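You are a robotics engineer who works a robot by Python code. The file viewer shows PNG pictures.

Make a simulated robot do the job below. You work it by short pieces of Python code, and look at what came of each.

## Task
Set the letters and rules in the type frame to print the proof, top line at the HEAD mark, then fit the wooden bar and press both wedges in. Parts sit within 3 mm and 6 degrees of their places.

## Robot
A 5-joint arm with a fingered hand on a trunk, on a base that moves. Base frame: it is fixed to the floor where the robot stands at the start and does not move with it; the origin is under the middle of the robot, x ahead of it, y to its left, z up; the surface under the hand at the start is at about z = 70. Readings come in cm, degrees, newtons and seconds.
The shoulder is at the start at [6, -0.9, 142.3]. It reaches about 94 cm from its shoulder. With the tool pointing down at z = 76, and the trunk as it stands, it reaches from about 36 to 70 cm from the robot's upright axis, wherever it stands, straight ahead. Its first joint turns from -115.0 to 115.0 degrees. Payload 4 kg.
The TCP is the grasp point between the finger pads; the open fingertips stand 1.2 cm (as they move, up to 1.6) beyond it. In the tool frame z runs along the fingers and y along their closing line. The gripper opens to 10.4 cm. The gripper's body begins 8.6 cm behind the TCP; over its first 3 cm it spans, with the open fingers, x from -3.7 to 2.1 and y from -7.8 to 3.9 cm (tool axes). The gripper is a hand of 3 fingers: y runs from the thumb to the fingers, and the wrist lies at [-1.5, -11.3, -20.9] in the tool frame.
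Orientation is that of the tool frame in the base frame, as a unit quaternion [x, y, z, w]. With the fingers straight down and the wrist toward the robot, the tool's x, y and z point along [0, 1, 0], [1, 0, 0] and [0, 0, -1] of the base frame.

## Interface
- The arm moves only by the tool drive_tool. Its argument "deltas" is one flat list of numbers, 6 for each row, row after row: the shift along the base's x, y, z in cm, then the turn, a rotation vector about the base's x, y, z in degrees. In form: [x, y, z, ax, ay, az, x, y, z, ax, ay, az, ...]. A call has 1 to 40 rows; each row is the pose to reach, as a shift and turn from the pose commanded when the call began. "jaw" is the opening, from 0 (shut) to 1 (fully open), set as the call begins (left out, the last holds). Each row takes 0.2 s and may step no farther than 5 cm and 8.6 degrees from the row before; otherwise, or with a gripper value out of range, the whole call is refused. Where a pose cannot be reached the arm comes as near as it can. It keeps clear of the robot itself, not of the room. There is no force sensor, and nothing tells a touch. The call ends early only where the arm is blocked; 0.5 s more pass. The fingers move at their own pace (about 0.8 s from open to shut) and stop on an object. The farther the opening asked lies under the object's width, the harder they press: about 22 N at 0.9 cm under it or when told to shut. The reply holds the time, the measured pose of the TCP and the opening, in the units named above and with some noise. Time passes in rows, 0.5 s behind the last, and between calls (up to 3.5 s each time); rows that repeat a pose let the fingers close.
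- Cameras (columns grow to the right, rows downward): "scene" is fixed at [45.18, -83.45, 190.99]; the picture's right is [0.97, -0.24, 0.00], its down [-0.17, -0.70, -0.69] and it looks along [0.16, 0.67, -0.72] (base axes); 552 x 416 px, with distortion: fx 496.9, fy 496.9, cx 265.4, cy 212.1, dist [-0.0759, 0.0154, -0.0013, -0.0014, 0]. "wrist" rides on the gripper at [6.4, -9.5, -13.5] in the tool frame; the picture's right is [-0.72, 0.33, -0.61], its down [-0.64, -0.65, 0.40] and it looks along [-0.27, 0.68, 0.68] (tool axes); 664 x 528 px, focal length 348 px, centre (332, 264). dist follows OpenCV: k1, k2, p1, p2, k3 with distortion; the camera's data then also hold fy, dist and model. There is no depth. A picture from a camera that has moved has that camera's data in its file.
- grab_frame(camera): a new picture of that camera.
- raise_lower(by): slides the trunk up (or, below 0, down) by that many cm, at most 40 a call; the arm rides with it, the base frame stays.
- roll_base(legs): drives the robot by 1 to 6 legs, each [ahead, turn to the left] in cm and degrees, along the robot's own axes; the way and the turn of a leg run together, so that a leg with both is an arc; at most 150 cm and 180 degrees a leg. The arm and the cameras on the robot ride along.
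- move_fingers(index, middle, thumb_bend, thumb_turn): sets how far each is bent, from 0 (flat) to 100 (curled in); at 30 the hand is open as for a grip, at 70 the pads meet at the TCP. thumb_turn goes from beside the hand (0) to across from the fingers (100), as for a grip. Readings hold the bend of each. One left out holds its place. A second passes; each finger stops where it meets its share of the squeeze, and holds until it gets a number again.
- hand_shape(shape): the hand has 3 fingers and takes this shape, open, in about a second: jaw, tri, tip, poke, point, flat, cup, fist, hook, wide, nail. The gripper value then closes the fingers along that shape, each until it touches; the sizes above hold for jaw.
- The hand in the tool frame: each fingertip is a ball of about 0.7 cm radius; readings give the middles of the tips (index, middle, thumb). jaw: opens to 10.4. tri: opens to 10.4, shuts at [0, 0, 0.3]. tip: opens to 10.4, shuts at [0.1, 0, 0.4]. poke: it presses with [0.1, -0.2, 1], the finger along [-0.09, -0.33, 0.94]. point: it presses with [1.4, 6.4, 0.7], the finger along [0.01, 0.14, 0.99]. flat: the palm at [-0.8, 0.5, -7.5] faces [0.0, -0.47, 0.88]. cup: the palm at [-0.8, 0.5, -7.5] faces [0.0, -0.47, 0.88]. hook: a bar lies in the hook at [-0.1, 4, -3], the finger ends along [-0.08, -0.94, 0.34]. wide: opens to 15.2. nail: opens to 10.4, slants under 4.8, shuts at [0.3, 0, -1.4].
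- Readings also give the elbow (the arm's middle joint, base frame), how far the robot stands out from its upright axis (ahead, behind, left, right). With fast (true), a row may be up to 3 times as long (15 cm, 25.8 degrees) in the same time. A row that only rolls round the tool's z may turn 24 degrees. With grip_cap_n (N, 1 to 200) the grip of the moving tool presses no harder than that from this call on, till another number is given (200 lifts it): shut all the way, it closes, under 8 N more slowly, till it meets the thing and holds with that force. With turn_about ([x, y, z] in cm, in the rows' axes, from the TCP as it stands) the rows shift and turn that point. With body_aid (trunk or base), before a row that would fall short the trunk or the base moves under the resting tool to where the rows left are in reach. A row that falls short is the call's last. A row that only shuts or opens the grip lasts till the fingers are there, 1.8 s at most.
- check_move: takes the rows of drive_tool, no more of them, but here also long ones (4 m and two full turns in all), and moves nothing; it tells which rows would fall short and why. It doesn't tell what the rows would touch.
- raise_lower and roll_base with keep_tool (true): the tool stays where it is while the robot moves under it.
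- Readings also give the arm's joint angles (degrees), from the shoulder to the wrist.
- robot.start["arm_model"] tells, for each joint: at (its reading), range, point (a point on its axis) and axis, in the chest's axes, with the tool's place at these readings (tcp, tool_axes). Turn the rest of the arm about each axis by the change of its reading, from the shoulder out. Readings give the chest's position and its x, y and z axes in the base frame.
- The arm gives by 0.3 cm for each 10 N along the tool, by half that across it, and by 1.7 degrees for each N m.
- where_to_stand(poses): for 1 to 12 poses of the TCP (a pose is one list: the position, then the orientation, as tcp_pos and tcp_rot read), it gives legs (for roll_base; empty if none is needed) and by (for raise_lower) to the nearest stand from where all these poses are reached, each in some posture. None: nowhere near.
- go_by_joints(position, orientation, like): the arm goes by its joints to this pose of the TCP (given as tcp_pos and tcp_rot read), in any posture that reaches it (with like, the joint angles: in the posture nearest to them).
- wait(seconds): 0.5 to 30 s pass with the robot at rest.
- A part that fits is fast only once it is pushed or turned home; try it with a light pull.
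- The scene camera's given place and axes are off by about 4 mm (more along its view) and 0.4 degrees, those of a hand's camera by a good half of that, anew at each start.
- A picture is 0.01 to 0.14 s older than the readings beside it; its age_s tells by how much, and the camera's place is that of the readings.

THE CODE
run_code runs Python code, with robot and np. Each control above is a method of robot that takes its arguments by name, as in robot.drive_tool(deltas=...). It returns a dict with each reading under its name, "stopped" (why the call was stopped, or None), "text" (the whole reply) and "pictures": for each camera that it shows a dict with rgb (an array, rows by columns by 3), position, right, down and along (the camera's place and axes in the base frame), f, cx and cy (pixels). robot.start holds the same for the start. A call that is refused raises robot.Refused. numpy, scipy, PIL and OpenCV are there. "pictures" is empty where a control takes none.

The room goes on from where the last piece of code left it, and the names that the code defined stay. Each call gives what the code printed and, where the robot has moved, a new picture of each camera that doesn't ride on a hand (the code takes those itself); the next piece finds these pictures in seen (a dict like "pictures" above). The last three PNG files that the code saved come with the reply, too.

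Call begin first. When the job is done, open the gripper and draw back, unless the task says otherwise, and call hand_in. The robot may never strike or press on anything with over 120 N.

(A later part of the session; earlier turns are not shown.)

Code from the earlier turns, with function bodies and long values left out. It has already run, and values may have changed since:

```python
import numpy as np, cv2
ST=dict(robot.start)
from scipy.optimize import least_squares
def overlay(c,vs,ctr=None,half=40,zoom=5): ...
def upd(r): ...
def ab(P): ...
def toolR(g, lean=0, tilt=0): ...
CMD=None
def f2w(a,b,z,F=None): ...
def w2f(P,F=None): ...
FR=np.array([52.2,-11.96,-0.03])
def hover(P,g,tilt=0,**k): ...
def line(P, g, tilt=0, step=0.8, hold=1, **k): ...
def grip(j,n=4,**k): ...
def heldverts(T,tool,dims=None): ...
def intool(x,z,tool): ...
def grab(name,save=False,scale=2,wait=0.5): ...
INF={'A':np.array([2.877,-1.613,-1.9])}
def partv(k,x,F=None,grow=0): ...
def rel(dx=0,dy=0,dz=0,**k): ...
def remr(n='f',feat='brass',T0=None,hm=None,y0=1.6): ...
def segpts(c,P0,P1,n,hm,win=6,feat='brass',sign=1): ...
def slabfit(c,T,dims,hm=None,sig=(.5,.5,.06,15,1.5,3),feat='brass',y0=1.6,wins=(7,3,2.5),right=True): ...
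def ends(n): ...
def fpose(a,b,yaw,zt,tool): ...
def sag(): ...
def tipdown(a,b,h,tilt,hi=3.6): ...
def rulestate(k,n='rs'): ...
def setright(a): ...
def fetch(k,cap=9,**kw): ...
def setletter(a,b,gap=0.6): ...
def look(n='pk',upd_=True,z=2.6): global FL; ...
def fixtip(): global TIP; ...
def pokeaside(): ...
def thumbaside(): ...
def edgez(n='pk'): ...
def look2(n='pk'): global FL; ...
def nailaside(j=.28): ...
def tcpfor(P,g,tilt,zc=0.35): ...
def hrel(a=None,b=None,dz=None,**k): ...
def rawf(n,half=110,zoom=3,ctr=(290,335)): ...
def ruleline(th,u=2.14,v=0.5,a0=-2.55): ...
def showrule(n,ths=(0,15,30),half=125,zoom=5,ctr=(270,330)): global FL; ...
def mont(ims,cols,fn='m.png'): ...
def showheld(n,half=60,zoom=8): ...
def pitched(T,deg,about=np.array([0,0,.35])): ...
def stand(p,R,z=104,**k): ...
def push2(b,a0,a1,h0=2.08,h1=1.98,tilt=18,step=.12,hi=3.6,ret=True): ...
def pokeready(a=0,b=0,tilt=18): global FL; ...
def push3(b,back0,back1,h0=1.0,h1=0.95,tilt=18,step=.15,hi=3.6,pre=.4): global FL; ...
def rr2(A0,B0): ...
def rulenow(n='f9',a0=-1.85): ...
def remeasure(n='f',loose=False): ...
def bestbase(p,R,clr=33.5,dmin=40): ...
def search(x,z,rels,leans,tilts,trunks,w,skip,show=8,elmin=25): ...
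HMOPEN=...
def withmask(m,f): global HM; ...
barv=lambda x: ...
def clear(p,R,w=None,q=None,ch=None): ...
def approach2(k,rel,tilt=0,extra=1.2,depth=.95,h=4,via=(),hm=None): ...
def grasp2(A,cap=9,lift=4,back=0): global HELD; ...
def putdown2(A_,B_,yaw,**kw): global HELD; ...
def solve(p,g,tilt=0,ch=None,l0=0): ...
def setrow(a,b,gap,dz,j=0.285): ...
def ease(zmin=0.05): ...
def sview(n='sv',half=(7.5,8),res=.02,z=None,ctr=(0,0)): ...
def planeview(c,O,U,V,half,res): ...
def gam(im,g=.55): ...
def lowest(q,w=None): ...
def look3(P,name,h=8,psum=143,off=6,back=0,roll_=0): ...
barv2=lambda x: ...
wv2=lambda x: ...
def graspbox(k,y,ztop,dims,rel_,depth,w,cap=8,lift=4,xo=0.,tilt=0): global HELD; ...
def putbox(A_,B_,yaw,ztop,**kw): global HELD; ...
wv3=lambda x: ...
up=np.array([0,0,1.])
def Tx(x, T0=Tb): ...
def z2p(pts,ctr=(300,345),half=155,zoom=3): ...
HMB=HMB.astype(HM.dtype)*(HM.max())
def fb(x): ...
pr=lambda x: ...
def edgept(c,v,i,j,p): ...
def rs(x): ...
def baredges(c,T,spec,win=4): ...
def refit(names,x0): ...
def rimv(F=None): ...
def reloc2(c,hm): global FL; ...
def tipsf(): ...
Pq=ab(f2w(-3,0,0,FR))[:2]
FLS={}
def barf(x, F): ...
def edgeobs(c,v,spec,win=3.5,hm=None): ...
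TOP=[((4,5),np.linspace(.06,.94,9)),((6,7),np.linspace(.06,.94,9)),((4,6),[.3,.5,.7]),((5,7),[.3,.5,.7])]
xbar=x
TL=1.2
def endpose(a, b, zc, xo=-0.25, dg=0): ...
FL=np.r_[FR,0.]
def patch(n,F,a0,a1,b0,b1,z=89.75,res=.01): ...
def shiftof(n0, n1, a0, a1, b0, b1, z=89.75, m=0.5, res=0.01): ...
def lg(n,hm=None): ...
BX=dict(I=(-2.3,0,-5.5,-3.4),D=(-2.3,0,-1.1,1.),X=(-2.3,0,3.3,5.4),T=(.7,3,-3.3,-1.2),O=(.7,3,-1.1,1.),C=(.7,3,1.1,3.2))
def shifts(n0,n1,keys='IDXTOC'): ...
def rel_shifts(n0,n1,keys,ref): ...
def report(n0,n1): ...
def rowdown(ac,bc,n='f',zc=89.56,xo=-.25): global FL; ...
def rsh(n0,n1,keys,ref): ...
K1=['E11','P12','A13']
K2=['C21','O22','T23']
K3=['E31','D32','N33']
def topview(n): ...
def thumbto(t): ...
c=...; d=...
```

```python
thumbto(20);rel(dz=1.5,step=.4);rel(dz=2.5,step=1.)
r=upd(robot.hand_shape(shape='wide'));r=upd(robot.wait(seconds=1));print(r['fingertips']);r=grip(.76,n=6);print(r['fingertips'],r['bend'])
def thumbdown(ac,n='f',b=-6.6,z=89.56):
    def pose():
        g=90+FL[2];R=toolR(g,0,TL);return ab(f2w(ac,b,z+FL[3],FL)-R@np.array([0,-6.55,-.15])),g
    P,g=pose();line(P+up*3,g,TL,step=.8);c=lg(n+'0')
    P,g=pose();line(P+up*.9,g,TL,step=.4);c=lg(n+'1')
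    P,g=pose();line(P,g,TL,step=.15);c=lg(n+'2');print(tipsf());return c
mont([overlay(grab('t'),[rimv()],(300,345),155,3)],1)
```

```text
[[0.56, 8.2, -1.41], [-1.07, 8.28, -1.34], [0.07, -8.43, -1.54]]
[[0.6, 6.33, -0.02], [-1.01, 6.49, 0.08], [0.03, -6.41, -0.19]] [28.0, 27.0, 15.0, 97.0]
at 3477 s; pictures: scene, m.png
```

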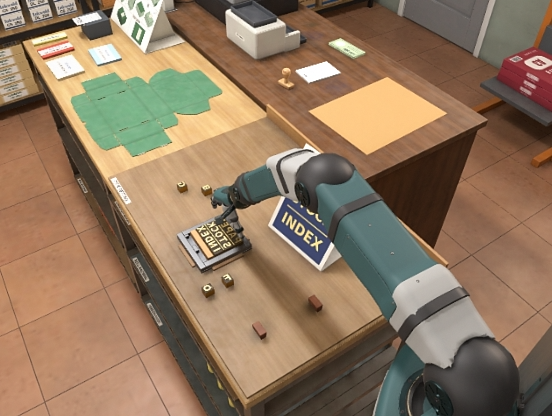

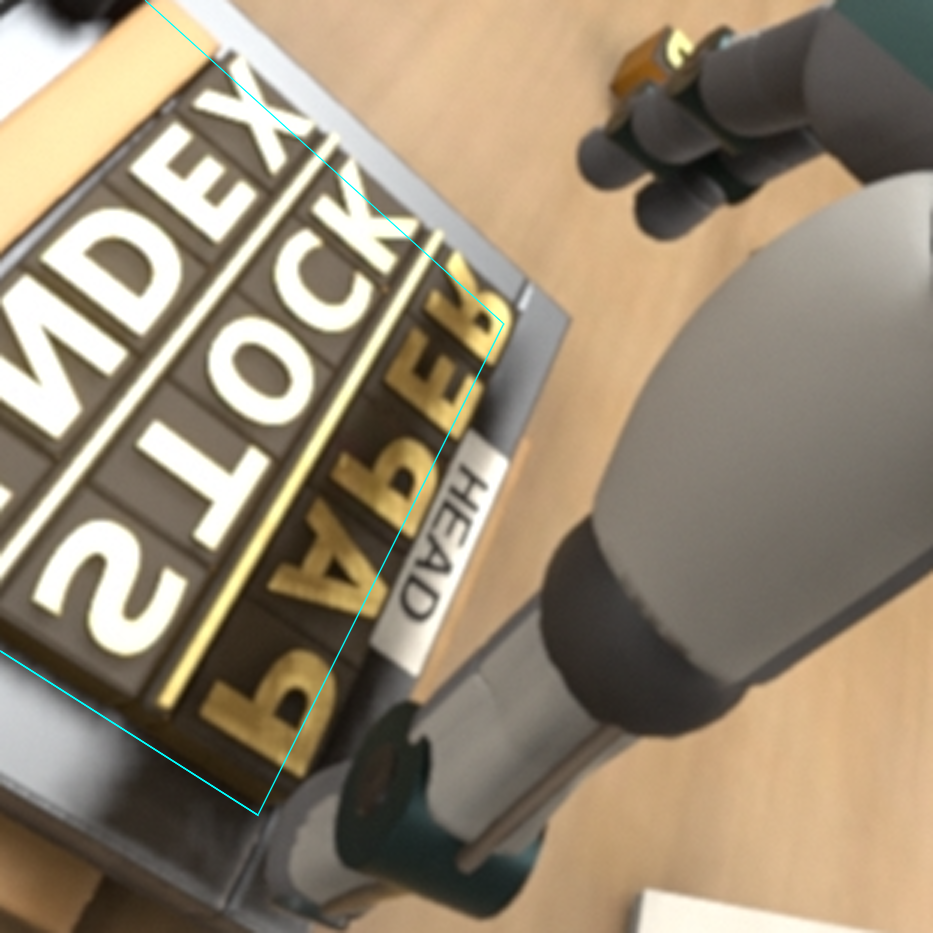

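```python
r=grip(.81,n=6);print(r['fingertips'])
def thumbdown(ac,n='f',b=-6.62,z=89.56):
    tt=np.array([0,-6.87,-.35])
    def pose():
        g=90+FL[2];q,l,e=solve(f2w(ac,0,z,FL),g,TL);R=toolR(g,l,TL);return ab(f2w(ac,b,z+FL[3],FL)-R@tt),g
    P,g=pose();line(P+up*3,g,TL,step=.8);c=lg(n+'0')
    P,g=pose();line(P+up*.9,g,TL,step=.4);c=lg(n+'1')
    P,g=pose();line(P,g,TL,step=.15);c=lg(n+'2');print(tipsf());return c
def thumbpush(keys,ref,goal,n0='f2',nmax=14):
    for i in range(nmax):
        t=tipsf()[2];rel(dy=.1 if t[1]<-6.5 else .04,step=.03);c=grab('f4');reloc2(c,HMOPEN|HMB);FLS['f4']=FL.copy();print(np.round(tipsf()[2],2),end=' ');d=rsh(n0,'f4',keys,ref)
        if d[1]>=goal:break
    rel(dy=-.35,step=.1);c=lg('f5');d=rsh(n0,'f5',keys,ref);return d
c=thumbdown(4.75);assert abs(tipsf()[2][2]-89.56)<.15
d=thumbpush(K1,K2,.11)
```

```text
[[0.59, 6.78, -0.26], [-1.03, 6.92, -0.26], [-0.01, -6.92, -0.32]]
f0 (array([ 0.12,  0.04,  0.31, -0.1 ]), (27, 27, 0.016)) [0.046 0.02  0.249]
f1 (array([ 0.1 , -0.01,  0.09, -0.  ]), (19, 12, 0.011)) [0.06  0.094 0.105]
f2 (array([ 0.07, -0.03, -0.21,  0.04]), (20, 13, 0.013)) [0.081 0.089 0.024]
[[ 4.142  7.075 89.682]
 [ 5.759  7.223 89.773]
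 [ 4.825 -6.62  89.488]]
[ 4.86 -6.54 89.49] f4 rel [[0.02, -0.01], [0.01, -0.01], [0.0, -0.01]] q [np.float64(0.94), np.float64(0.96), np.float64(0.96)]
[ 4.88 -6.45 89.6 ] f4 rel [[0.01, 0.01], [0.01, 0.01], [0.01, 0.0]] q [np.float64(0.96), np.float64(0.96), np.float64(0.94)]
[ 4.76 -6.39 89.58] f4 rel [[-0.0, 0.01], [-0.0, 0.01], [-0.0, 0.0]] q [np.float64(0.92), np.float64(0.95), np.float64(0.91)]
[ 4.76 -6.39 89.59] f4 rel [[-0.0, 0.01], [-0.0, 0.0], [-0.0, 0.0]] q [np.float64(0.92), np.float64(0.95), np.float64(0.91)]
[ 4.8  -6.32 89.59] f4 rel [[0.02, 0.01], [0.01, 0.0], [0.0, -0.01]] q [np.float64(0.94), np.float64(0.96), np.float64(0.91)]
[ 4.72 -6.36 89.58] f4 rel [[0.02, 0.01], [0.01, 0.0], [0.01, 0.0]] q [np.float64(0.95), np.float64(0.95), np.float64(0.94)]
[ 4.79 -6.36 89.54] f4 rel [[-0.0, 0.01], [-0.0, 0.01], [-0.01, -0.0]] q [np.float64(0.93), np.float64(0.96), np.float64(0.95)]
[ 4.84 -6.21 89.64] f4 rel [[-0.0, 0.01], [-0.0, 0.01], [-0.0, -0.0]] q [np.float64(0.93), np.float64(0.95), np.float64(0.96)]
[ 4.57 -6.18 89.57] f4 rel [[0.0, 0.06], [0.0, 0.06], [0.0, 0.06]] q [np.float64(0.92), np.float64(0.94), np.float64(0.95)]
[ 4.68 -6.14 89.68] f4 rel [[0.01, 0.07], [0.0, 0.07], [0.0, 0.06]] q [np.float64(0.94), np.float64(0.95), np.float64(0.94)]
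[ 4.71 -6.17 89.46] f4 rel [[-0.02, 0.15], [-0.03, 0.15], [-0.04, 0.15]] q [np.float64(0.9), np.float64(0.94), np.float64(0.93)]
f5 (array([ 0.05, -0.04,  0.16,  0.05]), (20, 13, 0.016)) [0.137 0.041 0.022]
f5 rel [[-0.01, 0.15], [-0.03, 0.15], [-0.07, 0.15]] q [np.float64(0.93), np.float64(0.94), np.float64(0.91)]
at 3501 s; pictures: scene
```

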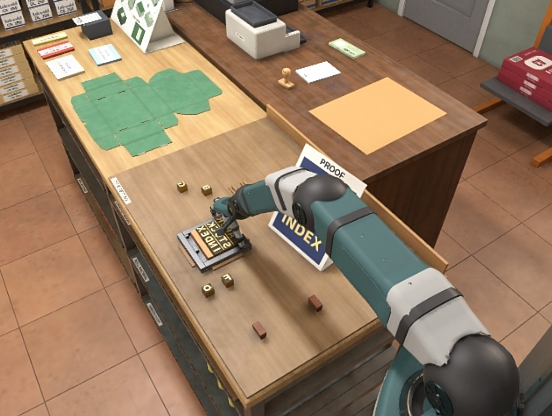

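```python
rel(dz=2,step=.5)
c=thumbdown(1.65,b=-6.55);assert abs(tipsf()[2][2]-89.56)<.17
d=thumbpush(K2,K3,.065,nmax=16)
rel(dz=2,step=.5)
c=thumbdown(-1.38,b=-6.55);assert abs(tipsf()[2][2]-89.56)<.17
d=thumbpush(K3,['C21','O22','T23'],.06,nmax=16)
topview('v6')
```

```text
f0 (array([0.02, 0.04, 0.4 , 0.03]), (26, 25, 0.019)) [ 0.102 -0.021  0.005]
f1 (array([ 0.15, -0.01,  0.3 ,  0.03]), (27, 13, 0.013)) [ 0.022 -0.008  0.012]
f2 (array([0.12, 0.02, 0.22, 0.11]), (28, 13, 0.011)) [ 0.021 -0.024 -0.091]
[[ 1.073  7.068 89.656]
 [ 2.692  7.21  89.701]
 [ 1.609 -6.659 89.422]]
[ 1.65 -6.49 89.65] f4 rel [[-0.0, -0.01], [-0.0, -0.0], [0.01, -0.0]] q [np.float64(0.94), np.float64(0.93), np.float64(0.92)]
[ 1.64 -6.48 89.65] f4 rel [[0.01, -0.0], [0.01, -0.0], [0.01, -0.0]] q [np.float64(0.94), np.float64(0.94), np.float64(0.92)]
[ 1.64 -6.47 89.61] f4 rel [[-0.0, -0.0], [-0.0, -0.0], [0.01, -0.01]] q [np.float64(0.94), np.float64(0.94), np.float64(0.93)]
[ 1.61 -6.31 89.61] f4 rel [[0.01, -0.0], [-0.0, -0.0], [-0.0, -0.0]] q [np.float64(0.93), np.float64(0.93), np.float64(0.96)]
[ 1.47 -6.32 89.49] f4 rel [[0.01, -0.0], [-0.0, 0.01], [-0.0, -0.0]] q [np.float64(0.93), np.float64(0.92), np.float64(0.95)]
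[ 1.47 -6.32 89.49] f4 rel [[-0.0, -0.0], [-0.0, 0.01], [-0.0, -0.0]] q [np.float64(0.93), np.float64(0.93), np.float64(0.96)]
[ 1.47 -6.25 89.42] f4 rel [[0.01, -0.01], [0.01, -0.0], [-0.01, -0.0]] q [np.float64(0.89), np.float64(0.92), np.float64(0.86)]
[ 1.65 -6.2  89.56] f4 rel [[0.01, 0.02], [0.01, 0.02], [0.02, 0.02]] q [np.float64(0.93), np.float64(0.94), np.float64(0.91)]
[ 1.63 -6.19 89.65] f4 rel [[0.02, 0.09], [0.01, 0.1], [0.01, 0.09]] q [np.float64(0.92), np.float64(0.93), np.float64(0.95)]
f5 (array([ 0.12, -0.01,  0.85,  0.02]), (28, 14, 0.019)) [0.151 0.021 0.024]
f5 rel [[0.03, 0.09], [0.01, 0.09], [0.01, 0.08]] q [np.float64(0.93), np.float64(0.92), np.float64(0.91)]
f0 (array([ 0.07, -0.01,  0.1 ,  0.07]), (32, 18, 0.024)) [ 0.023  0.014 -0.003]
f1 (array([ 0.08, -0.06, -0.27,  0.11]), (32, 13, 0.016)) [ 0.036 -0.004 -0.17 ]
f2 (array([ 0.12, -0.04, -0.1 ,  0.05]), (26, 12, 0.014)) [-0.014  0.097  0.017]
[[-1.994  7.085 89.821]
 [-0.373  7.22  89.803]
 [-1.416 -6.577 89.677]]
[-1.4  -6.52 89.71] f4 rel [[-0.07, -0.08], [-0.07, -0.08], [-0.07, -0.08]] q [np.float64(0.94), np.float64(0.95), np.float64(0.93)]
[-1.39 -6.44 89.6 ] f4 rel [[-0.01, -0.1], [-0.01, -0.09], [-0.02, -0.09]] q [np.float64(0.95), np.float64(0.94), np.float64(0.92)]
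[-1.42 -6.41 89.62] f4 rel [[0.0, -0.14], [0.0, -0.13], [-0.01, -0.13]] q [np.float64(0.94), np.float64(0.94), np.float64(0.9)]
[-1.35 -6.32 89.75] f4 rel [[-0.11, -0.29], [-0.1, -0.29], [-0.11, -0.29]] q [np.float64(0.94), np.float64(0.94), np.float64(0.93)]
[-1.35 -6.33 89.76] f4 rel [[-0.11, -0.29], [-0.11, -0.29], [-0.12, -0.29]] q [np.float64(0.94), np.float64(0.94), np.float64(0.93)]
[-1.34 -6.25 89.68] f4 rel [[-0.08, -0.33], [-0.07, -0.33], [-0.09, -0.32]] q [np.float64(0.94), np.float64(0.93), np.float64(0.91)]
[-1.34 -6.27 89.68] f4 rel [[-0.05, -0.3], [-0.05, -0.3], [-0.05, -0.3]] q [np.float64(0.94), np.float64(0.93), np.float64(0.9)]
[-1.43 -6.23 89.68] f4 rel [[0.03, -0.33], [0.04, -0.32], [0.03, -0.33]] q [np.float64(0.94), np.float64(0.94), np.float64(0.89)]
[-1.8  -6.26 89.67] f4 rel [[0.12, -0.4], [0.12, -0.4], [0.11, -0.4]] q [np.float64(0.94), np.float64(0.94), np.float64(0.83)]
[-1.88 -6.37 89.63] f4 rel [[0.14, -0.36], [0.14, -0.36], [0.12, -0.36]] q [np.float64(0.94), np.float64(0.93), np.float64(0.81)]
[-1.7  -6.2  89.66] f4 rel [[0.03, -0.33], [0.03, -0.33], [0.02, -0.33]] q [np.float64(0.93), np.float64(0.93), np.float64(0.86)]
[-1.84 -6.31 89.74] f4 rel [[0.13, -0.42], [0.13, -0.41], [0.11, -0.41]] q [np.float64(0.94), np.float64(0.93), np.float64(0.81)]
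[-1.73 -6.14 89.7 ] f4 rel [[0.01, -0.33], [0.01, -0.33], [-0.0, -0.32]] q [np.float64(0.92), np.float64(0.93), np.float64(0.84)]
[-1.76 -6.1  89.73] f4 rel [[0.01, -0.34], [0.01, -0.33], [0.01, -0.33]] q [np.float64(0.94), np.float64(0.93), np.float64(0.82)]
[-1.77 -6.12 89.76] f4 rel [[0.06, -0.31], [0.07, -0.3], [0.06, -0.31]] q [np.float64(0.91), np.float64(0.92), np.float64(0.82)]
[-1.85 -6.07 89.78] f4 rel [[-0.04, -0.31], [-0.03, -0.3], [-0.04, -0.3]] q [np.float64(0.94), np.float64(0.94), np.float64(0.8)]
f5 (array([ 0.  ,  0.04, -0.09,  0.01]), (26, 12, 0.015)) [0.091 0.027 0.077]
f5 rel [[-0.08, -0.14], [-0.08, -0.13], [-0.09, -0.13]] q [np.float64(0.92), np.float64(0.92), np.float64(0.93)]
v6 [ 50.009 -19.203 112.435] 6.5
(array([ 0.06,  0.02, -0.  , -0.12]), (34, 35, 0.018))
da
 [[-0.15 -0.15 -0.14 -0.16 -0.2 ]
 [-0.19 -0.2  -0.21 -0.21 -0.22]
 [-0.21 -0.22 -0.22 -0.22 -0.25]] 
db
 [[0.1  0.1  0.1  0.16 0.16]
 [0.06 0.07 0.08 0.08 0.09]
 [0.15 0.17 0.17 0.17 0.18]]
rules [[-0.17, 0.05, 0.91], [-0.19, -0.03, 0.77], [-0.2, -0.0, 0.91], [-0.22, -0.03, 0.85]]
lug [-0.   -0.    0.98] bar [ 0.01 -0.    0.97] [-0.01 -0.    0.99]
at 3559 s; pictures: scene, m.png
```

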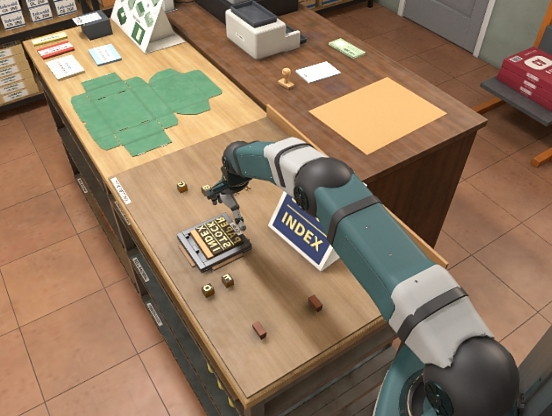

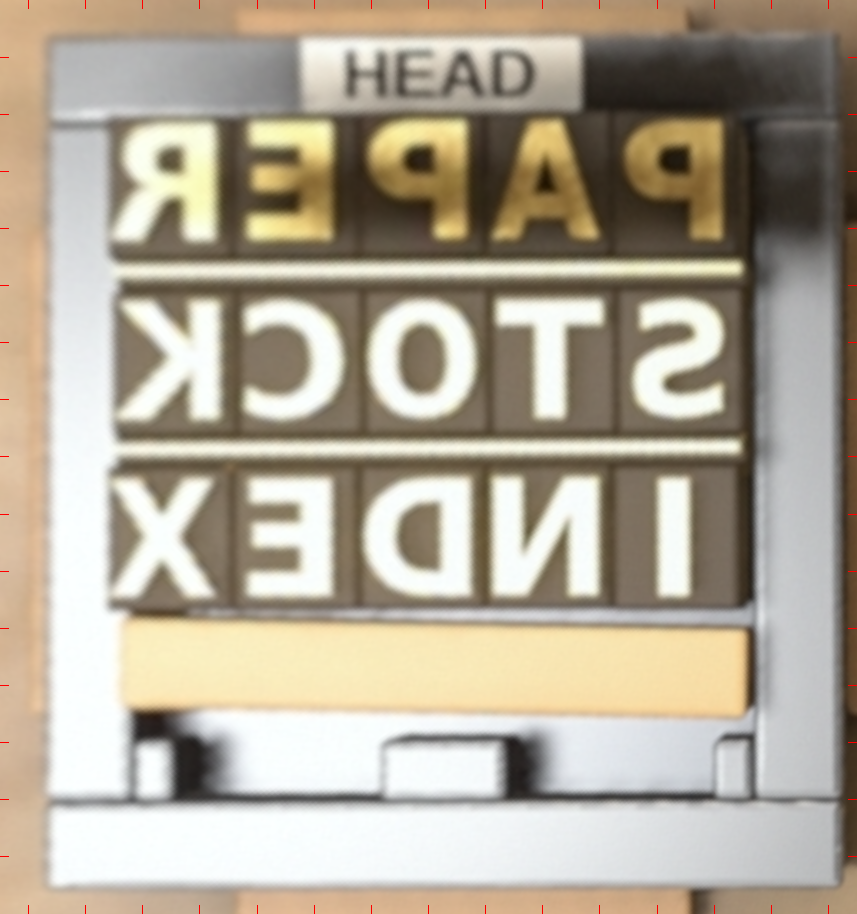

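```python
def fingerdown(ac,k,n='f',b=6.62,z=89.56):
    tt=np.array([[.59,6.83,-.26],[-1.05,6.9,-.26]][k])
    def pose():
        g=90+FL[2];q,l,e=solve(f2w(ac,0,z,FL),g,TL);R=toolR(g,l,TL);return ab(f2w(ac,b,z+FL[3],FL)-R@tt),g
    P,g=pose();hover(P+up*7,g,TL,jaw=.81);line(P+up*3,g,TL,step=.8);c=lg(n+'0')
    P,g=pose();line(P+up*.9,g,TL,step=.4);c=lg(n+'1')
    P,g=pose();line(P,g,TL,step=.15);c=lg(n+'2');print(tipsf());return c
def fingerpush(k,keys,ref,goal,bmin,n0='f2',nmax=12):
    for i in range(nmax):
        t=tipsf()[k]
        if t[1]<bmin:break
        rel(dy=-.08 if t[1]>6.5 else -.035,step=.03);c=grab('f4');reloc2(c,HMOPEN|HMB);FLS['f4']=FL.copy();print(np.round(tipsf()[k],2),end=' ');d=rsh(n0,'f4',keys,ref)
        if d[1]<=goal:break
    rel(dy=.35,step=.1);c=lg('f5');d=rsh(n0,'f5',keys,ref);return d
FL=np.r_[FR,0.]+[.08,0,0,0]
c=fingerdown(4.7,0);assert abs(tipsf()[0][2]-89.56)<.17
d=fingerpush(0,K1,K2,-.04,6.05)
rel(dz=2,step=.5)
```

```text
f0 (array([ 0.13, -0.08,  0.12,  0.02]), (28, 22, 0.016)) [ 0.02   0.069 -0.008]
f1 (array([0.05, 0.  , 0.06, 0.01]), (19, 12, 0.007)) [0.093 0.023 0.02 ]
f2 (array([ 0.14,  0.04, -0.02, -0.02]), (19, 14, 0.011)) [ 0.041 -0.026  0.028]
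[[ 4.615  6.589 89.59 ]
 [ 6.314  6.672 89.643]
 [ 5.304 -7.129 89.422]]
[ 4.67  6.54 89.61] f4 rel [[0.01, 0.01], [-0.0, 0.01], [-0.0, -0.0]] q [np.float64(0.95), np.float64(0.95), np.float64(0.96)]
[ 4.6   6.45 89.63] f4 rel [[0.01, 0.01], [-0.0, 0.01], [-0.0, 0.0]] q [np.float64(0.97), np.float64(0.94), np.float64(0.95)]
[ 4.6   6.45 89.64] f4 rel [[0.01, 0.01], [0.01, 0.01], [-0.0, 0.0]] q [np.float64(0.97), np.float64(0.95), np.float64(0.94)]
[ 4.72  6.34 89.56] f4 rel [[0.01, 0.01], [0.01, 0.01], [0.01, 0.0]] q [np.float64(0.93), np.float64(0.94), np.float64(0.95)]
[ 4.61  6.41 89.54] f4 rel [[-0.01, 0.0], [-0.01, 0.0], [-0.02, 0.0]] q [np.float64(0.96), np.float64(0.95), np.float64(0.96)]
[ 4.62  6.4  89.55] f4 rel [[0.0, 0.01], [0.0, 0.01], [-0.01, -0.0]] q [np.float64(0.95), np.float64(0.95), np.float64(0.95)]
[ 4.61  6.41 89.57] f4 rel [[0.01, 0.01], [0.01, 0.01], [0.0, 0.0]] q [np.float64(0.95), np.float64(0.95), np.float64(0.95)]
[ 4.6   6.4  89.57] f4 rel [[0.0, 0.0], [0.0, 0.01], [0.0, 0.0]] q [np.float64(0.95), np.float64(0.95), np.float64(0.95)]
[ 4.48  6.43 89.59] f4 rel [[0.0, 0.01], [0.0, 0.0], [0.0, 0.0]] q [np.float64(0.92), np.float64(0.93), np.float64(0.96)]
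[ 4.49  6.24 89.66] f4 rel [[0.01, 0.01], [0.01, 0.01], [0.01, 0.0]] q [np.float64(0.95), np.float64(0.94), np.float64(0.95)]
[ 4.48  6.25 89.66] f4 rel [[-0.01, 0.0], [-0.02, 0.0], [-0.02, 0.0]] q [np.float64(0.95), np.float64(0.94), np.float64(0.95)]
[ 4.52  6.16 89.7 ] f4 rel [[-0.02, -0.03], [-0.02, -0.03], [-0.02, -0.03]] q [np.float64(0.93), np.float64(0.93), np.float64(0.95)]
f5 (array([ 0.05,  0.08,  0.19, -0.04]), (21, 13, 0.01)) [ 0.097 -0.058  0.033]
f5 rel [[-0.01, -0.02], [-0.01, -0.03], [-0.01, -0.03]] q [np.float64(0.96), np.float64(0.95), np.float64(0.95)]
at 3588 s; pictures: scene
```

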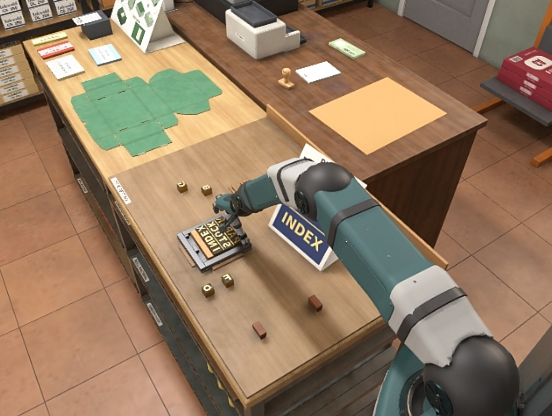

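```python
c=fingerdown(-1.3,1,b=6.6);assert abs(tipsf()[1][2]-89.56)<.17
BX['L2']=(-6.4,-4.8,-5.9,-4.4)
print([shiftof('f1','f2',*BX[k]) for k in K3+['L','L2','X30']])
mont([patch('f2',FLS['f2'],-8,3,-7.5,7.5,res=.02)],1)
```

```text
f0 (array([ 0.18, -0.11, -0.03,  0.07]), (33, 18, 0.019)) [-0.033  0.194  0.05 ]
f1 (array([0.21, 0.05, 0.02, 0.13]), (34, 12, 0.01)) [-0.04  -0.048 -0.148]
f2 (array([ 0.17, -0.01,  0.06, -0.06]), (26, 9, 0.011)) [-0.068  0.024  0.047]
[[-2.923  6.545 89.829]
 [-1.226  6.587 89.689]
 [-2.257 -7.132 89.54 ]]
[array([0.01, 0.01, 0.67]), array([-0.  , -0.  ,  0.56]), array([-0.  , -0.  ,  0.72]), array([-0.  , -0.02,  0.96]), array([-0.  , -0.  ,  0.96]), array([0.02, 0.01, 0.88])]
at 3596 s; pictures: scene, m.png
```

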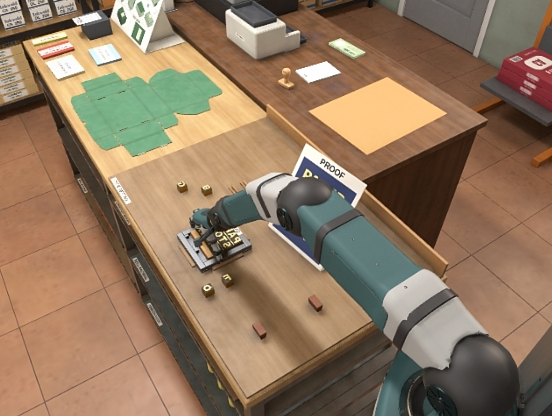

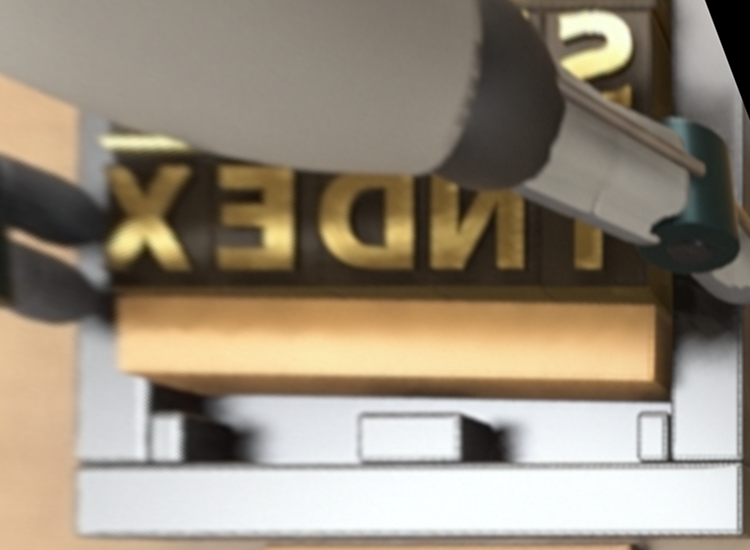

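```python
BX.update(El=(-2.7,-1.3,1.3,3.3),Dl=(-2.7,-1.3,-.9,1.2),Nl=(-2.7,-1.6,-3.1,-1.1))
d=fingerpush(1,['El','Dl','Nl'],['L','L2'],-.05,6.05,nmax=14)
topview('v7')
```

```text
[-1.27  6.47 89.59] f4 rel [[0.01, -0.0], [0.01, -0.0], [0.02, -0.0]] q [np.float64(0.9), np.float64(0.94), np.float64(0.92)]
[-1.25  6.46 89.61] f4 rel [[0.02, 0.01], [0.02, 0.01], [0.01, 0.01]] q [np.float64(0.92), np.float64(0.96), np.float64(0.92)]
[-1.24  6.43 89.61] f4 rel [[0.0, 0.01], [0.02, 0.01], [0.0, 0.01]] q [np.float64(0.93), np.float64(0.96), np.float64(0.92)]
[-1.2   6.31 89.6 ] f4 rel [[-0.0, 0.02], [-0.0, 0.02], [0.01, 0.02]] q [np.float64(0.93), np.float64(0.94), np.float64(0.93)]
[-1.29  6.37 89.6 ] f4 rel [[0.01, 0.01], [0.01, 0.01], [0.02, 0.01]] q [np.float64(0.91), np.float64(0.94), np.float64(0.93)]
[-1.35  6.3  89.57] f4 rel [[0.01, 0.0], [0.01, 0.02], [0.02, 0.02]] q [np.float64(0.86), np.float64(0.92), np.float64(0.92)]
[-1.27  6.25 89.57] f4 rel [[0.01, 0.02], [0.01, 0.02], [0.01, 0.03]] q [np.float64(0.92), np.float64(0.94), np.float64(0.93)]
[-1.26  6.33 89.61] f4 rel [[-0.0, 0.01], [-0.0, 0.01], [-0.0, 0.02]] q [np.float64(0.92), np.float64(0.94), np.float64(0.92)]
[-1.26  6.33 89.61] f4 rel [[-0.0, 0.02], [-0.0, 0.01], [0.01, 0.02]] q [np.float64(0.93), np.float64(0.95), np.float64(0.92)]
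[-1.26  6.29 89.55] f4 rel [[0.02, 0.03], [0.02, 0.03], [0.02, 0.03]] q [np.float64(0.93), np.float64(0.95), np.float64(0.92)]
[-1.03  6.22 89.65] f4 rel [[-0.02, 0.04], [-0.0, 0.02], [0.0, 0.04]] q [np.float64(0.85), np.float64(0.93), np.float64(0.92)]
[-1.03  6.16 89.67] f4 rel [[-0.01, -0.02], [0.0, -0.02], [0.01, -0.02]] q [np.float64(0.85), np.float64(0.92), np.float64(0.92)]
[-1.09  6.1  89.73] f4 rel [[-0.01, -0.1], [-0.0, -0.1], [0.01, -0.1]] q [np.float64(0.9), np.float64(0.93), np.float64(0.92)]
f5 (array([0.12, 0.02, 0.04, 0.03]), (26, 11, 0.013)) [0.036 0.05  0.008]
f5 rel [[-0.02, -0.12], [0.0, -0.11], [0.0, -0.12]] q [np.float64(0.86), np.float64(0.92), np.float64(0.93)]
v7 [ 50.01  -19.203 112.435] 6.5
(array([ 0.03,  0.  ,  0.23, -0.1 ]), (34, 35, 0.013))
da
 [[-0.17 -0.15 -0.14 -0.17 -0.19]
 [-0.19 -0.2  -0.2  -0.21 -0.22]
 [-0.22 -0.22 -0.21 -0.23 -0.24]] 
db
 [[ 0.07  0.07  0.07  0.13  0.13]
 [ 0.06  0.07  0.08  0.08  0.09]
 [-0.    0.03  0.03  0.04  0.04]]
rules [[-0.17, 0.03, 0.9], [-0.18, -0.04, 0.77], [-0.49, -0.06, 0.91], [-0.21, -0.03, 0.85]]
lug [ 0.01 -0.01  0.97] bar [ 0.02 -0.03  0.97] [-0.01 -0.01  0.98]
at 3621 s; pictures: scene, m.png
```

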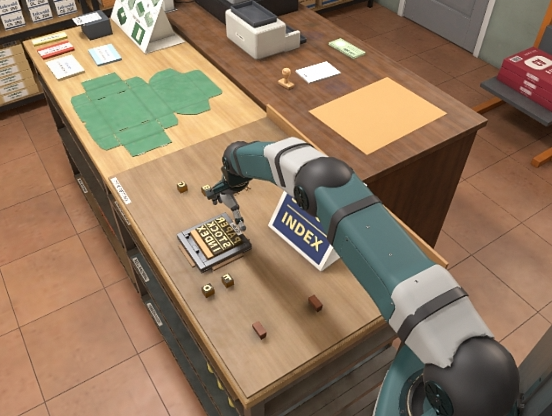

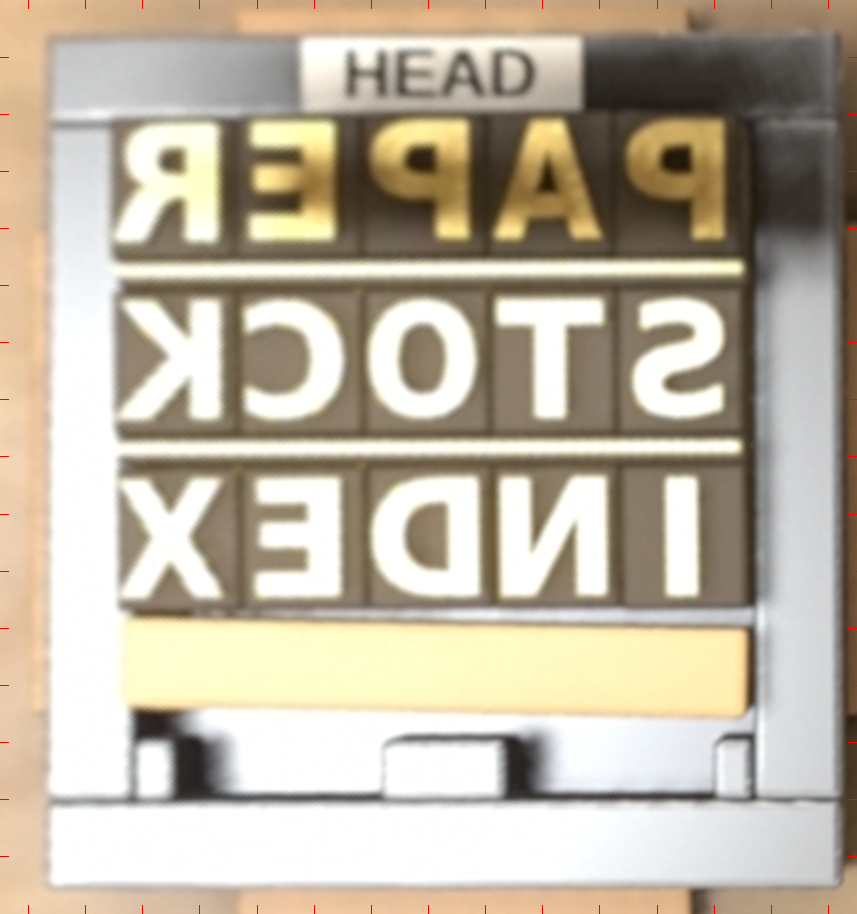

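```python
xb_=np.array([-3.68,-.04,-1.3]);INF['BAR']=xb_.copy()
for k_ in INF:
    if k_!='BAR':INF[k_]=INF[k_]-[.2,0,0]
def barpose(z=89.54):
    g=90+xb_[2]+5+FL[2];q,l,e=solve(f2w(xb_[0],0,z,FL),g,TL);R=toolR(g,l,TL)
    return ab(f2w(xb_[0],xb_[1],z+FL[3],FL)-R@np.array([-.54,0,.17])),g
FL=np.r_[FR,0.]+[.08,0,0,0]
P,g=barpose();hover(P+up*7,g,TL,jaw=.82);l=line(P+up*2.5,g,TL,step=.6);c=lg('h0')
P,g=barpose();line(P+up*.8,g,TL,step=.3);c=lg('h1')
P,g=barpose();line(P,g,TL,step=.15);c=lg('h2');print(l);print(tipsf())
def predtips():
    p,R=CMD;return np.array([w2f(p+R@np.array(t),FL)-[0,0,FL[3]] for t in([.58,5.95,.3],[-1.08,6.2,.29],[0,-6.15,.04])])
print(predtips())
mont([overlay(c,[rimv(),partv('BAR',xb_)],(300,345),155,3)],1)
```

```text
h0 (array([ 0.01, -0.07,  0.6 ,  0.13]), (31, 12, 0.011)) [ 0.137  0.177 -0.009]
h1 (array([0.05, 0.1 , 0.54, 0.23]), (36, 6, 0.015)) [ 0.012 -0.012 -0.136]
h2 (array([ 0.07, -0.01,  0.47,  0.05]), (26, 6, 0.012)) [ 0.089  0.062 -0.108]
-0.5370061428004257
[[-5.348  6.849 90.442]
 [-3.647  7.084 90.322]
 [-3.78  -6.973 90.082]]
[[-5.205  5.932 89.694]
 [-3.566  6.29  89.736]
 [-3.831 -6.107 89.71 ]]
at 3630 s; pictures: scene, m.png
```

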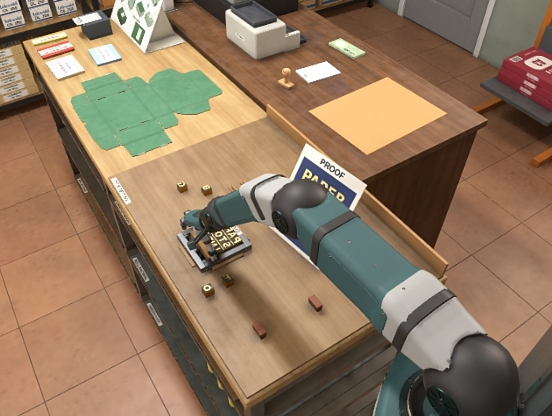

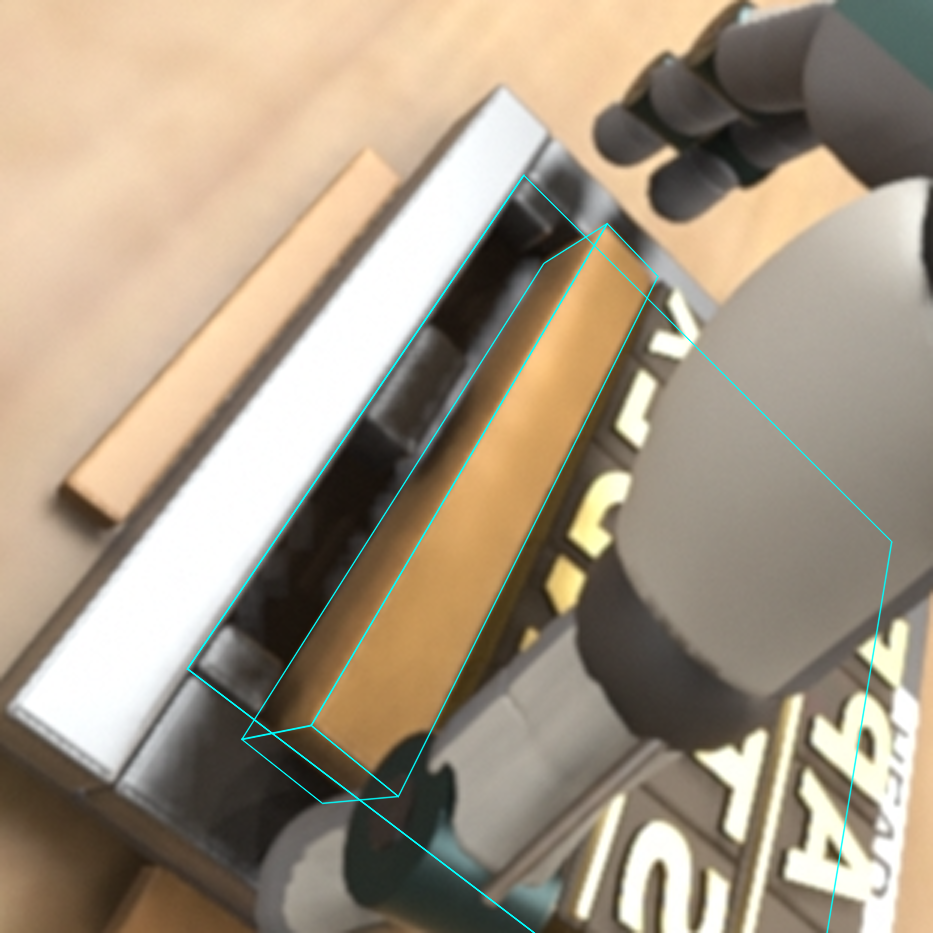

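```python
rel(dy=-.1,dz=-.16,step=.06);c=lg('h3');print(predtips())
T0=intool(np.r_[ab(f2w(xb_[0],xb_[1],0,FL))[:2],90+xb_[2]+FL[2]],89.56+FL[3],c['tool']);print(T0[0])
BD=(11.0,1.55,2.1)
r=grip(.69,n=8,grip_cap_n=6);c=lg('h4');print(ST['fingertips']);print(tipsf())
ims=[overlay(c,[rimv(),heldverts(T0,c['tool'],BD)],(300,345),155,3)]
rel(dz=.6,step=.1);c=lg('h5');print(ST['fingertips'])
ims.append(overlay(c,[rimv(),heldverts(T0,c['tool'],BD)],(300,345),155,3));mont(ims,2)
```

```text
h3 (array([0.09, 0.09, 0.47, 0.04]), (26, 7, 0.012)) [0.089 0.029 0.005]
[[-5.226  5.724 89.544]
 [-3.586  6.083 89.587]
 [-3.848 -6.314 89.56 ]]
[-0.582  0.098  0.181]
h4 (array([0.07, 0.11, 0.46, 0.04]), (26, 8, 0.012)) [0.096 0.027 0.004]
[[0.56, 5.55, 0.41], [-1.07, 6.2, 0.32], [-0.02, -5.88, 0.19]]
[[-5.161  5.308 89.425]
 [-3.58   6.062 89.555]
 [-3.825 -6.061 89.415]]
h5 (array([ 0.12,  0.01,  0.47, -0.05]), (26, 8, 0.014)) [-0.037  0.026  0.013]
[[0.61, 5.91, 0.32], [-1.08, 5.96, 0.51], [-0.02, -6.05, 0.08]]
at 3636 s; pictures: scene, m.png
```

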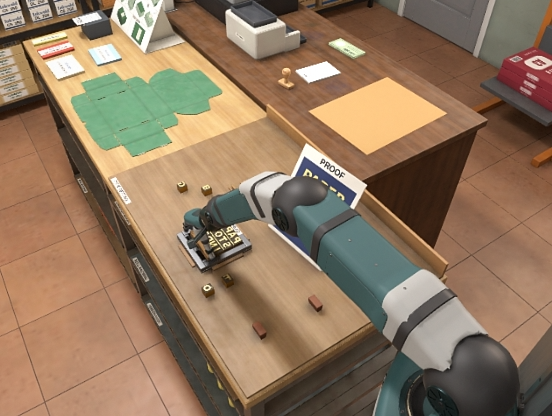

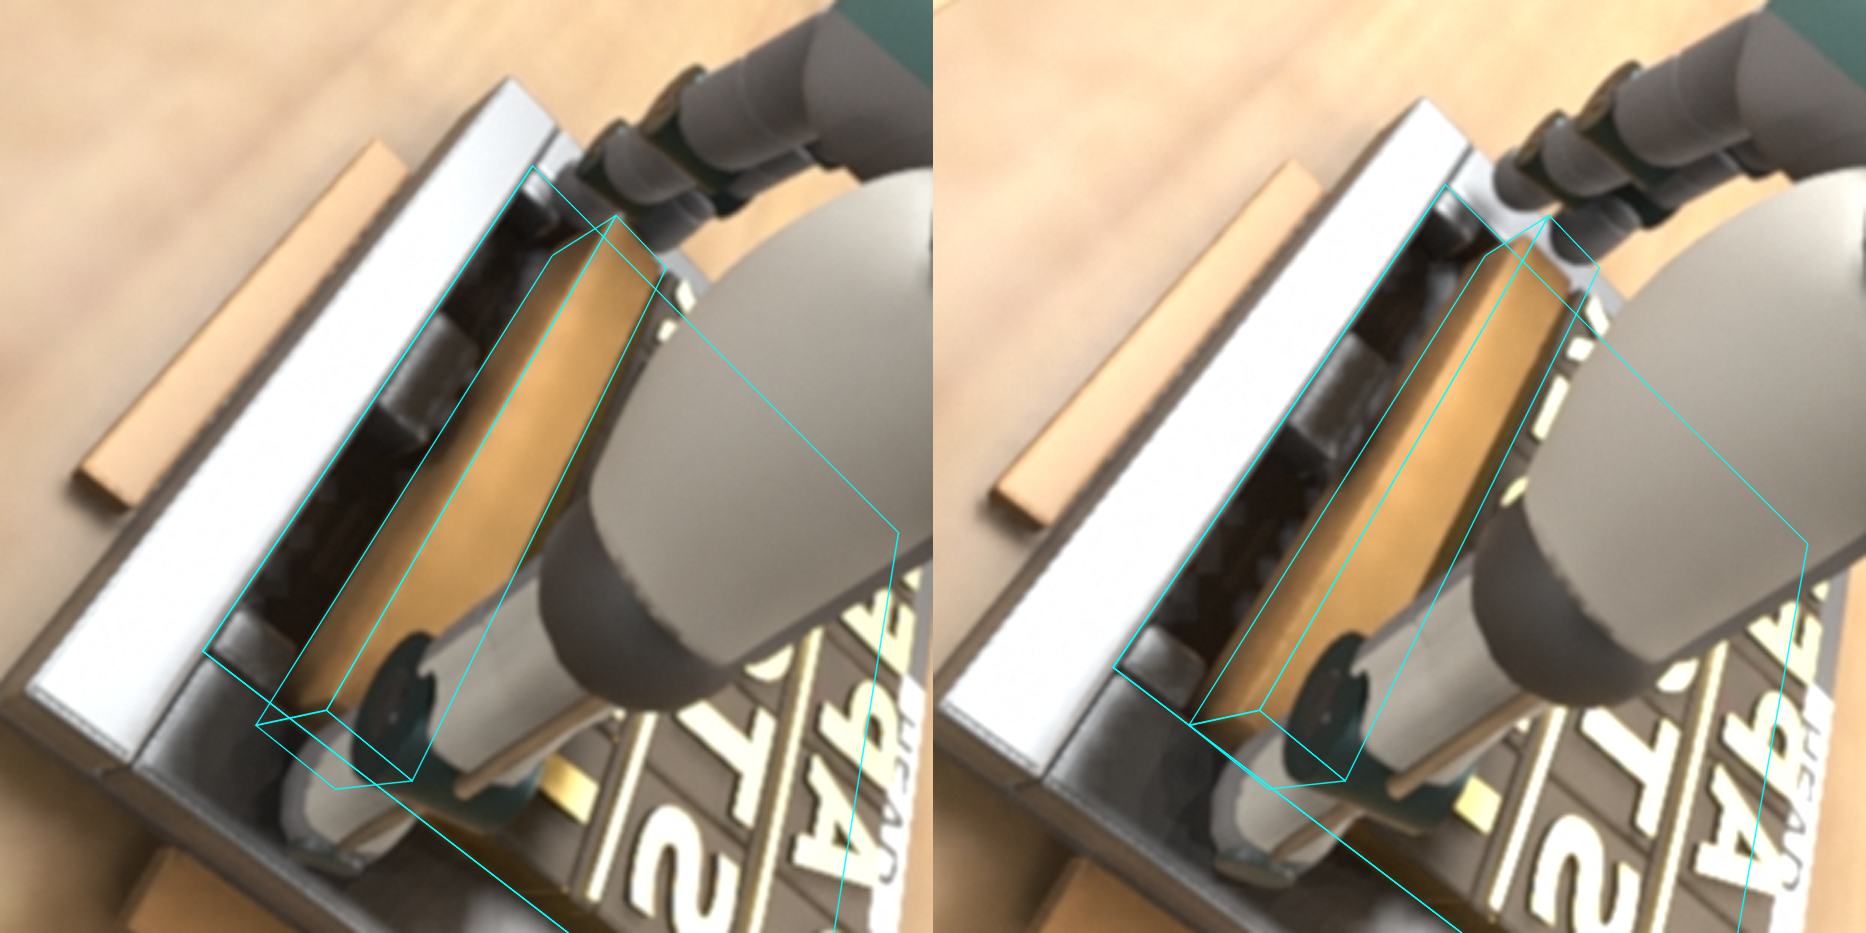

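```python
grip(.82,n=5);rel(dx=.05,dy=.1,dz=-.6,step=.12);c=lg('h3');print(predtips())
if predtips()[1:,2].mean()>89.6:rel(dz=89.55-predtips()[1:,2].mean(),step=.05);c=lg('h3');print(predtips())
T0=intool(np.r_[ab(f2w(xb_[0],xb_[1],0,FL))[:2],90+xb_[2]+FL[2]],89.56+FL[3],c['tool']);print(T0[0])
ims=[overlay(c,[rimv(),heldverts(T0,c['tool'],BD)],(300,345),155,3)]
r=grip(.70,n=8,grip_cap_n=6);print(ST['fingertips'],ST['bend'])
r=upd(robot.move_fingers(middle=38));print(ST['fingertips'],ST['bend'],r['text'][:300]);c=lg('h4');print(tipsf())
ims.append(overlay(c,[rimv(),heldverts(T0,c['tool'],BD)],(300,345),155,3));mont(ims,2)
```

```text
h3 (array([ 0.11, -0.  ,  0.52, -0.07]), (26, 7, 0.013)) [0.033 0.175 0.14 ]
[[-5.195  5.922 89.645]
 [-3.555  6.281 89.689]
 [-3.819 -6.116 89.661]]
h3 (array([ 0.08,  0.13,  0.55, -0.06]), (26, 6, 0.014)) [0.041 0.016 0.103]
[[-5.168  5.795 89.517]
 [-3.528  6.153 89.562]
 [-3.794 -6.244 89.534]]
[-0.522  0.032  0.153]
[[0.65, 4.78, 0.39], [-1.06, 5.99, 0.3], [-0.01, -5.94, 0.07]] [38.0, 29.0, 30.0, 97.0]
[[0.6, 4.92, 0.43], [-1.06, 5.99, 0.3], [-0.01, -5.94, 0.07]] [38.0, 30.0, 29.0, 97.0] t: 3648.9
tcp_pos: [49.49, 3.81, 89.79]
tcp_rot: [-0.194, 0.981, 0.012, 0.005]
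grip_width: 9.39
shape: fingers
bend: [38.0, 30.0, 29.0, 97.0]
fingertips: [[0.6, 4.92, 0.43], [-1.06, 5.99, 0.3], [-0.01, -5.94, 0.07]]
joint angles: [37.1, 80.1, 0.0, 57.1, 0.0, 4.4, -1.5]
elbow: [64.77, -31.82, 134.38]
h4 (array([ 0.09,  0.08,  0.6 , -0.27]), (26, 7, 0.007)) [0.036 0.122 0.31 ]
[[-5.12   4.817 89.571]
 [-3.536  5.989 89.752]
 [-3.808 -5.986 89.714]]
at 3649 s; pictures: scene, m.png
```

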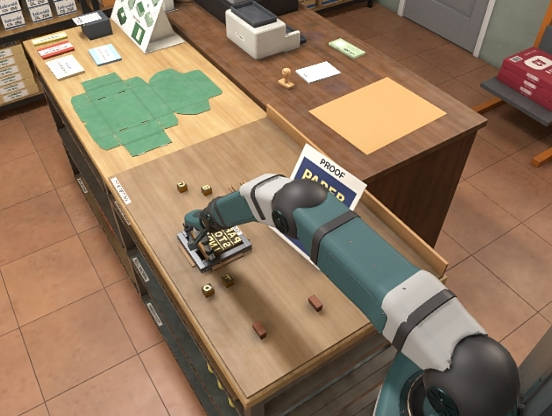

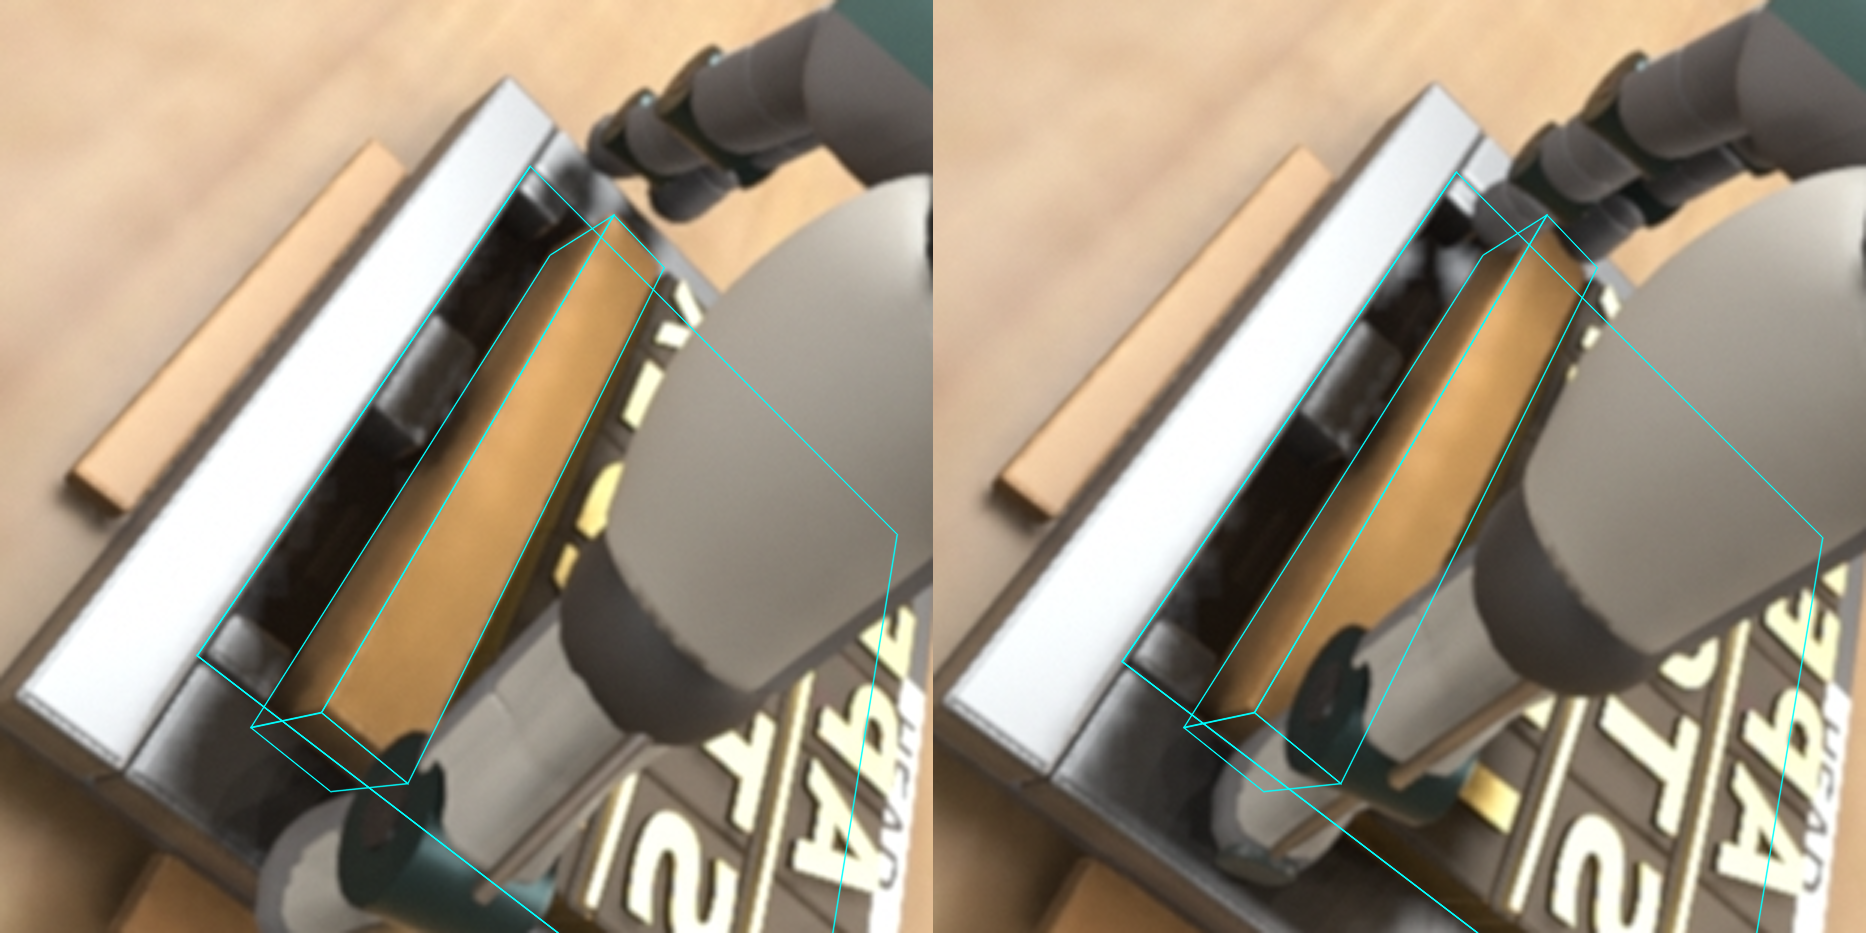

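```python
upd(robot.move_fingers(index=24,middle=24));print(ST['fingertips'])
rel(dy=-.15,step=.1);rel(dz=2.5,step=.5)
upd(robot.hand_shape(shape='wide'));r=grip(.755,n=7,grip_cap_n=6);print(r['fingertips'],r['bend'])
r=upd(robot.move_fingers(index=20,middle=24));print(r['fingertips'],r['bend'])
c=lg('h0');print(tipsf());FLS['h0']=FL.copy()
x=xbar.copy()
for it in range(2):
    ob=edgeobs(c,barf(x,FL),TOP,hm=HMOPEN|HMB,win=3)
    s=least_squares(lambda y:[edgept(c,barf([y[0],y[1],89.55,y[2],0,11.07,1.6],FL),*o[0],o[1]) for o in ob],[-3.7,0,-.1],loss='soft_l1',f_scale=.4);x=np.array([s.x[0],s.x[1],89.55,s.x[2],0,11.07,1.6]);print(x)
mont([overlay(c,[rimv(),barf(x,FL)],(300,345),155,3)],1)
```

```text
[[0.74, 6.18, 0.14], [-1.15, 6.81, 0.29], [0.01, -6.11, 0.04]]
[[0.63, 6.41, 0.04], [-1.1, 6.39, 0.14], [0.05, -6.45, -0.07]] [28.0, 27.0, 38.0, 97.0]
[[0.78, 7.07, -0.28], [-1.15, 6.85, 0.32], [0.05, -6.45, -0.07]] [21.0, 25.0, 14.0, 97.0]
h0 (array([0.07, 0.  , 0.59, 0.18]), (35, 14, 0.013)) [ 0.046  0.083 -0.062]
[[-5.492  7.067 92.476]
 [-3.5    6.843 91.774]
 [-3.81  -6.573 91.893]]
[-3.731 -0.143 89.55  -0.117  0.    11.07   1.6  ]
[-3.729 -0.103 89.55  -0.117  0.    11.07   1.6  ]
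at 3658 s; pictures: scene, m.png
```

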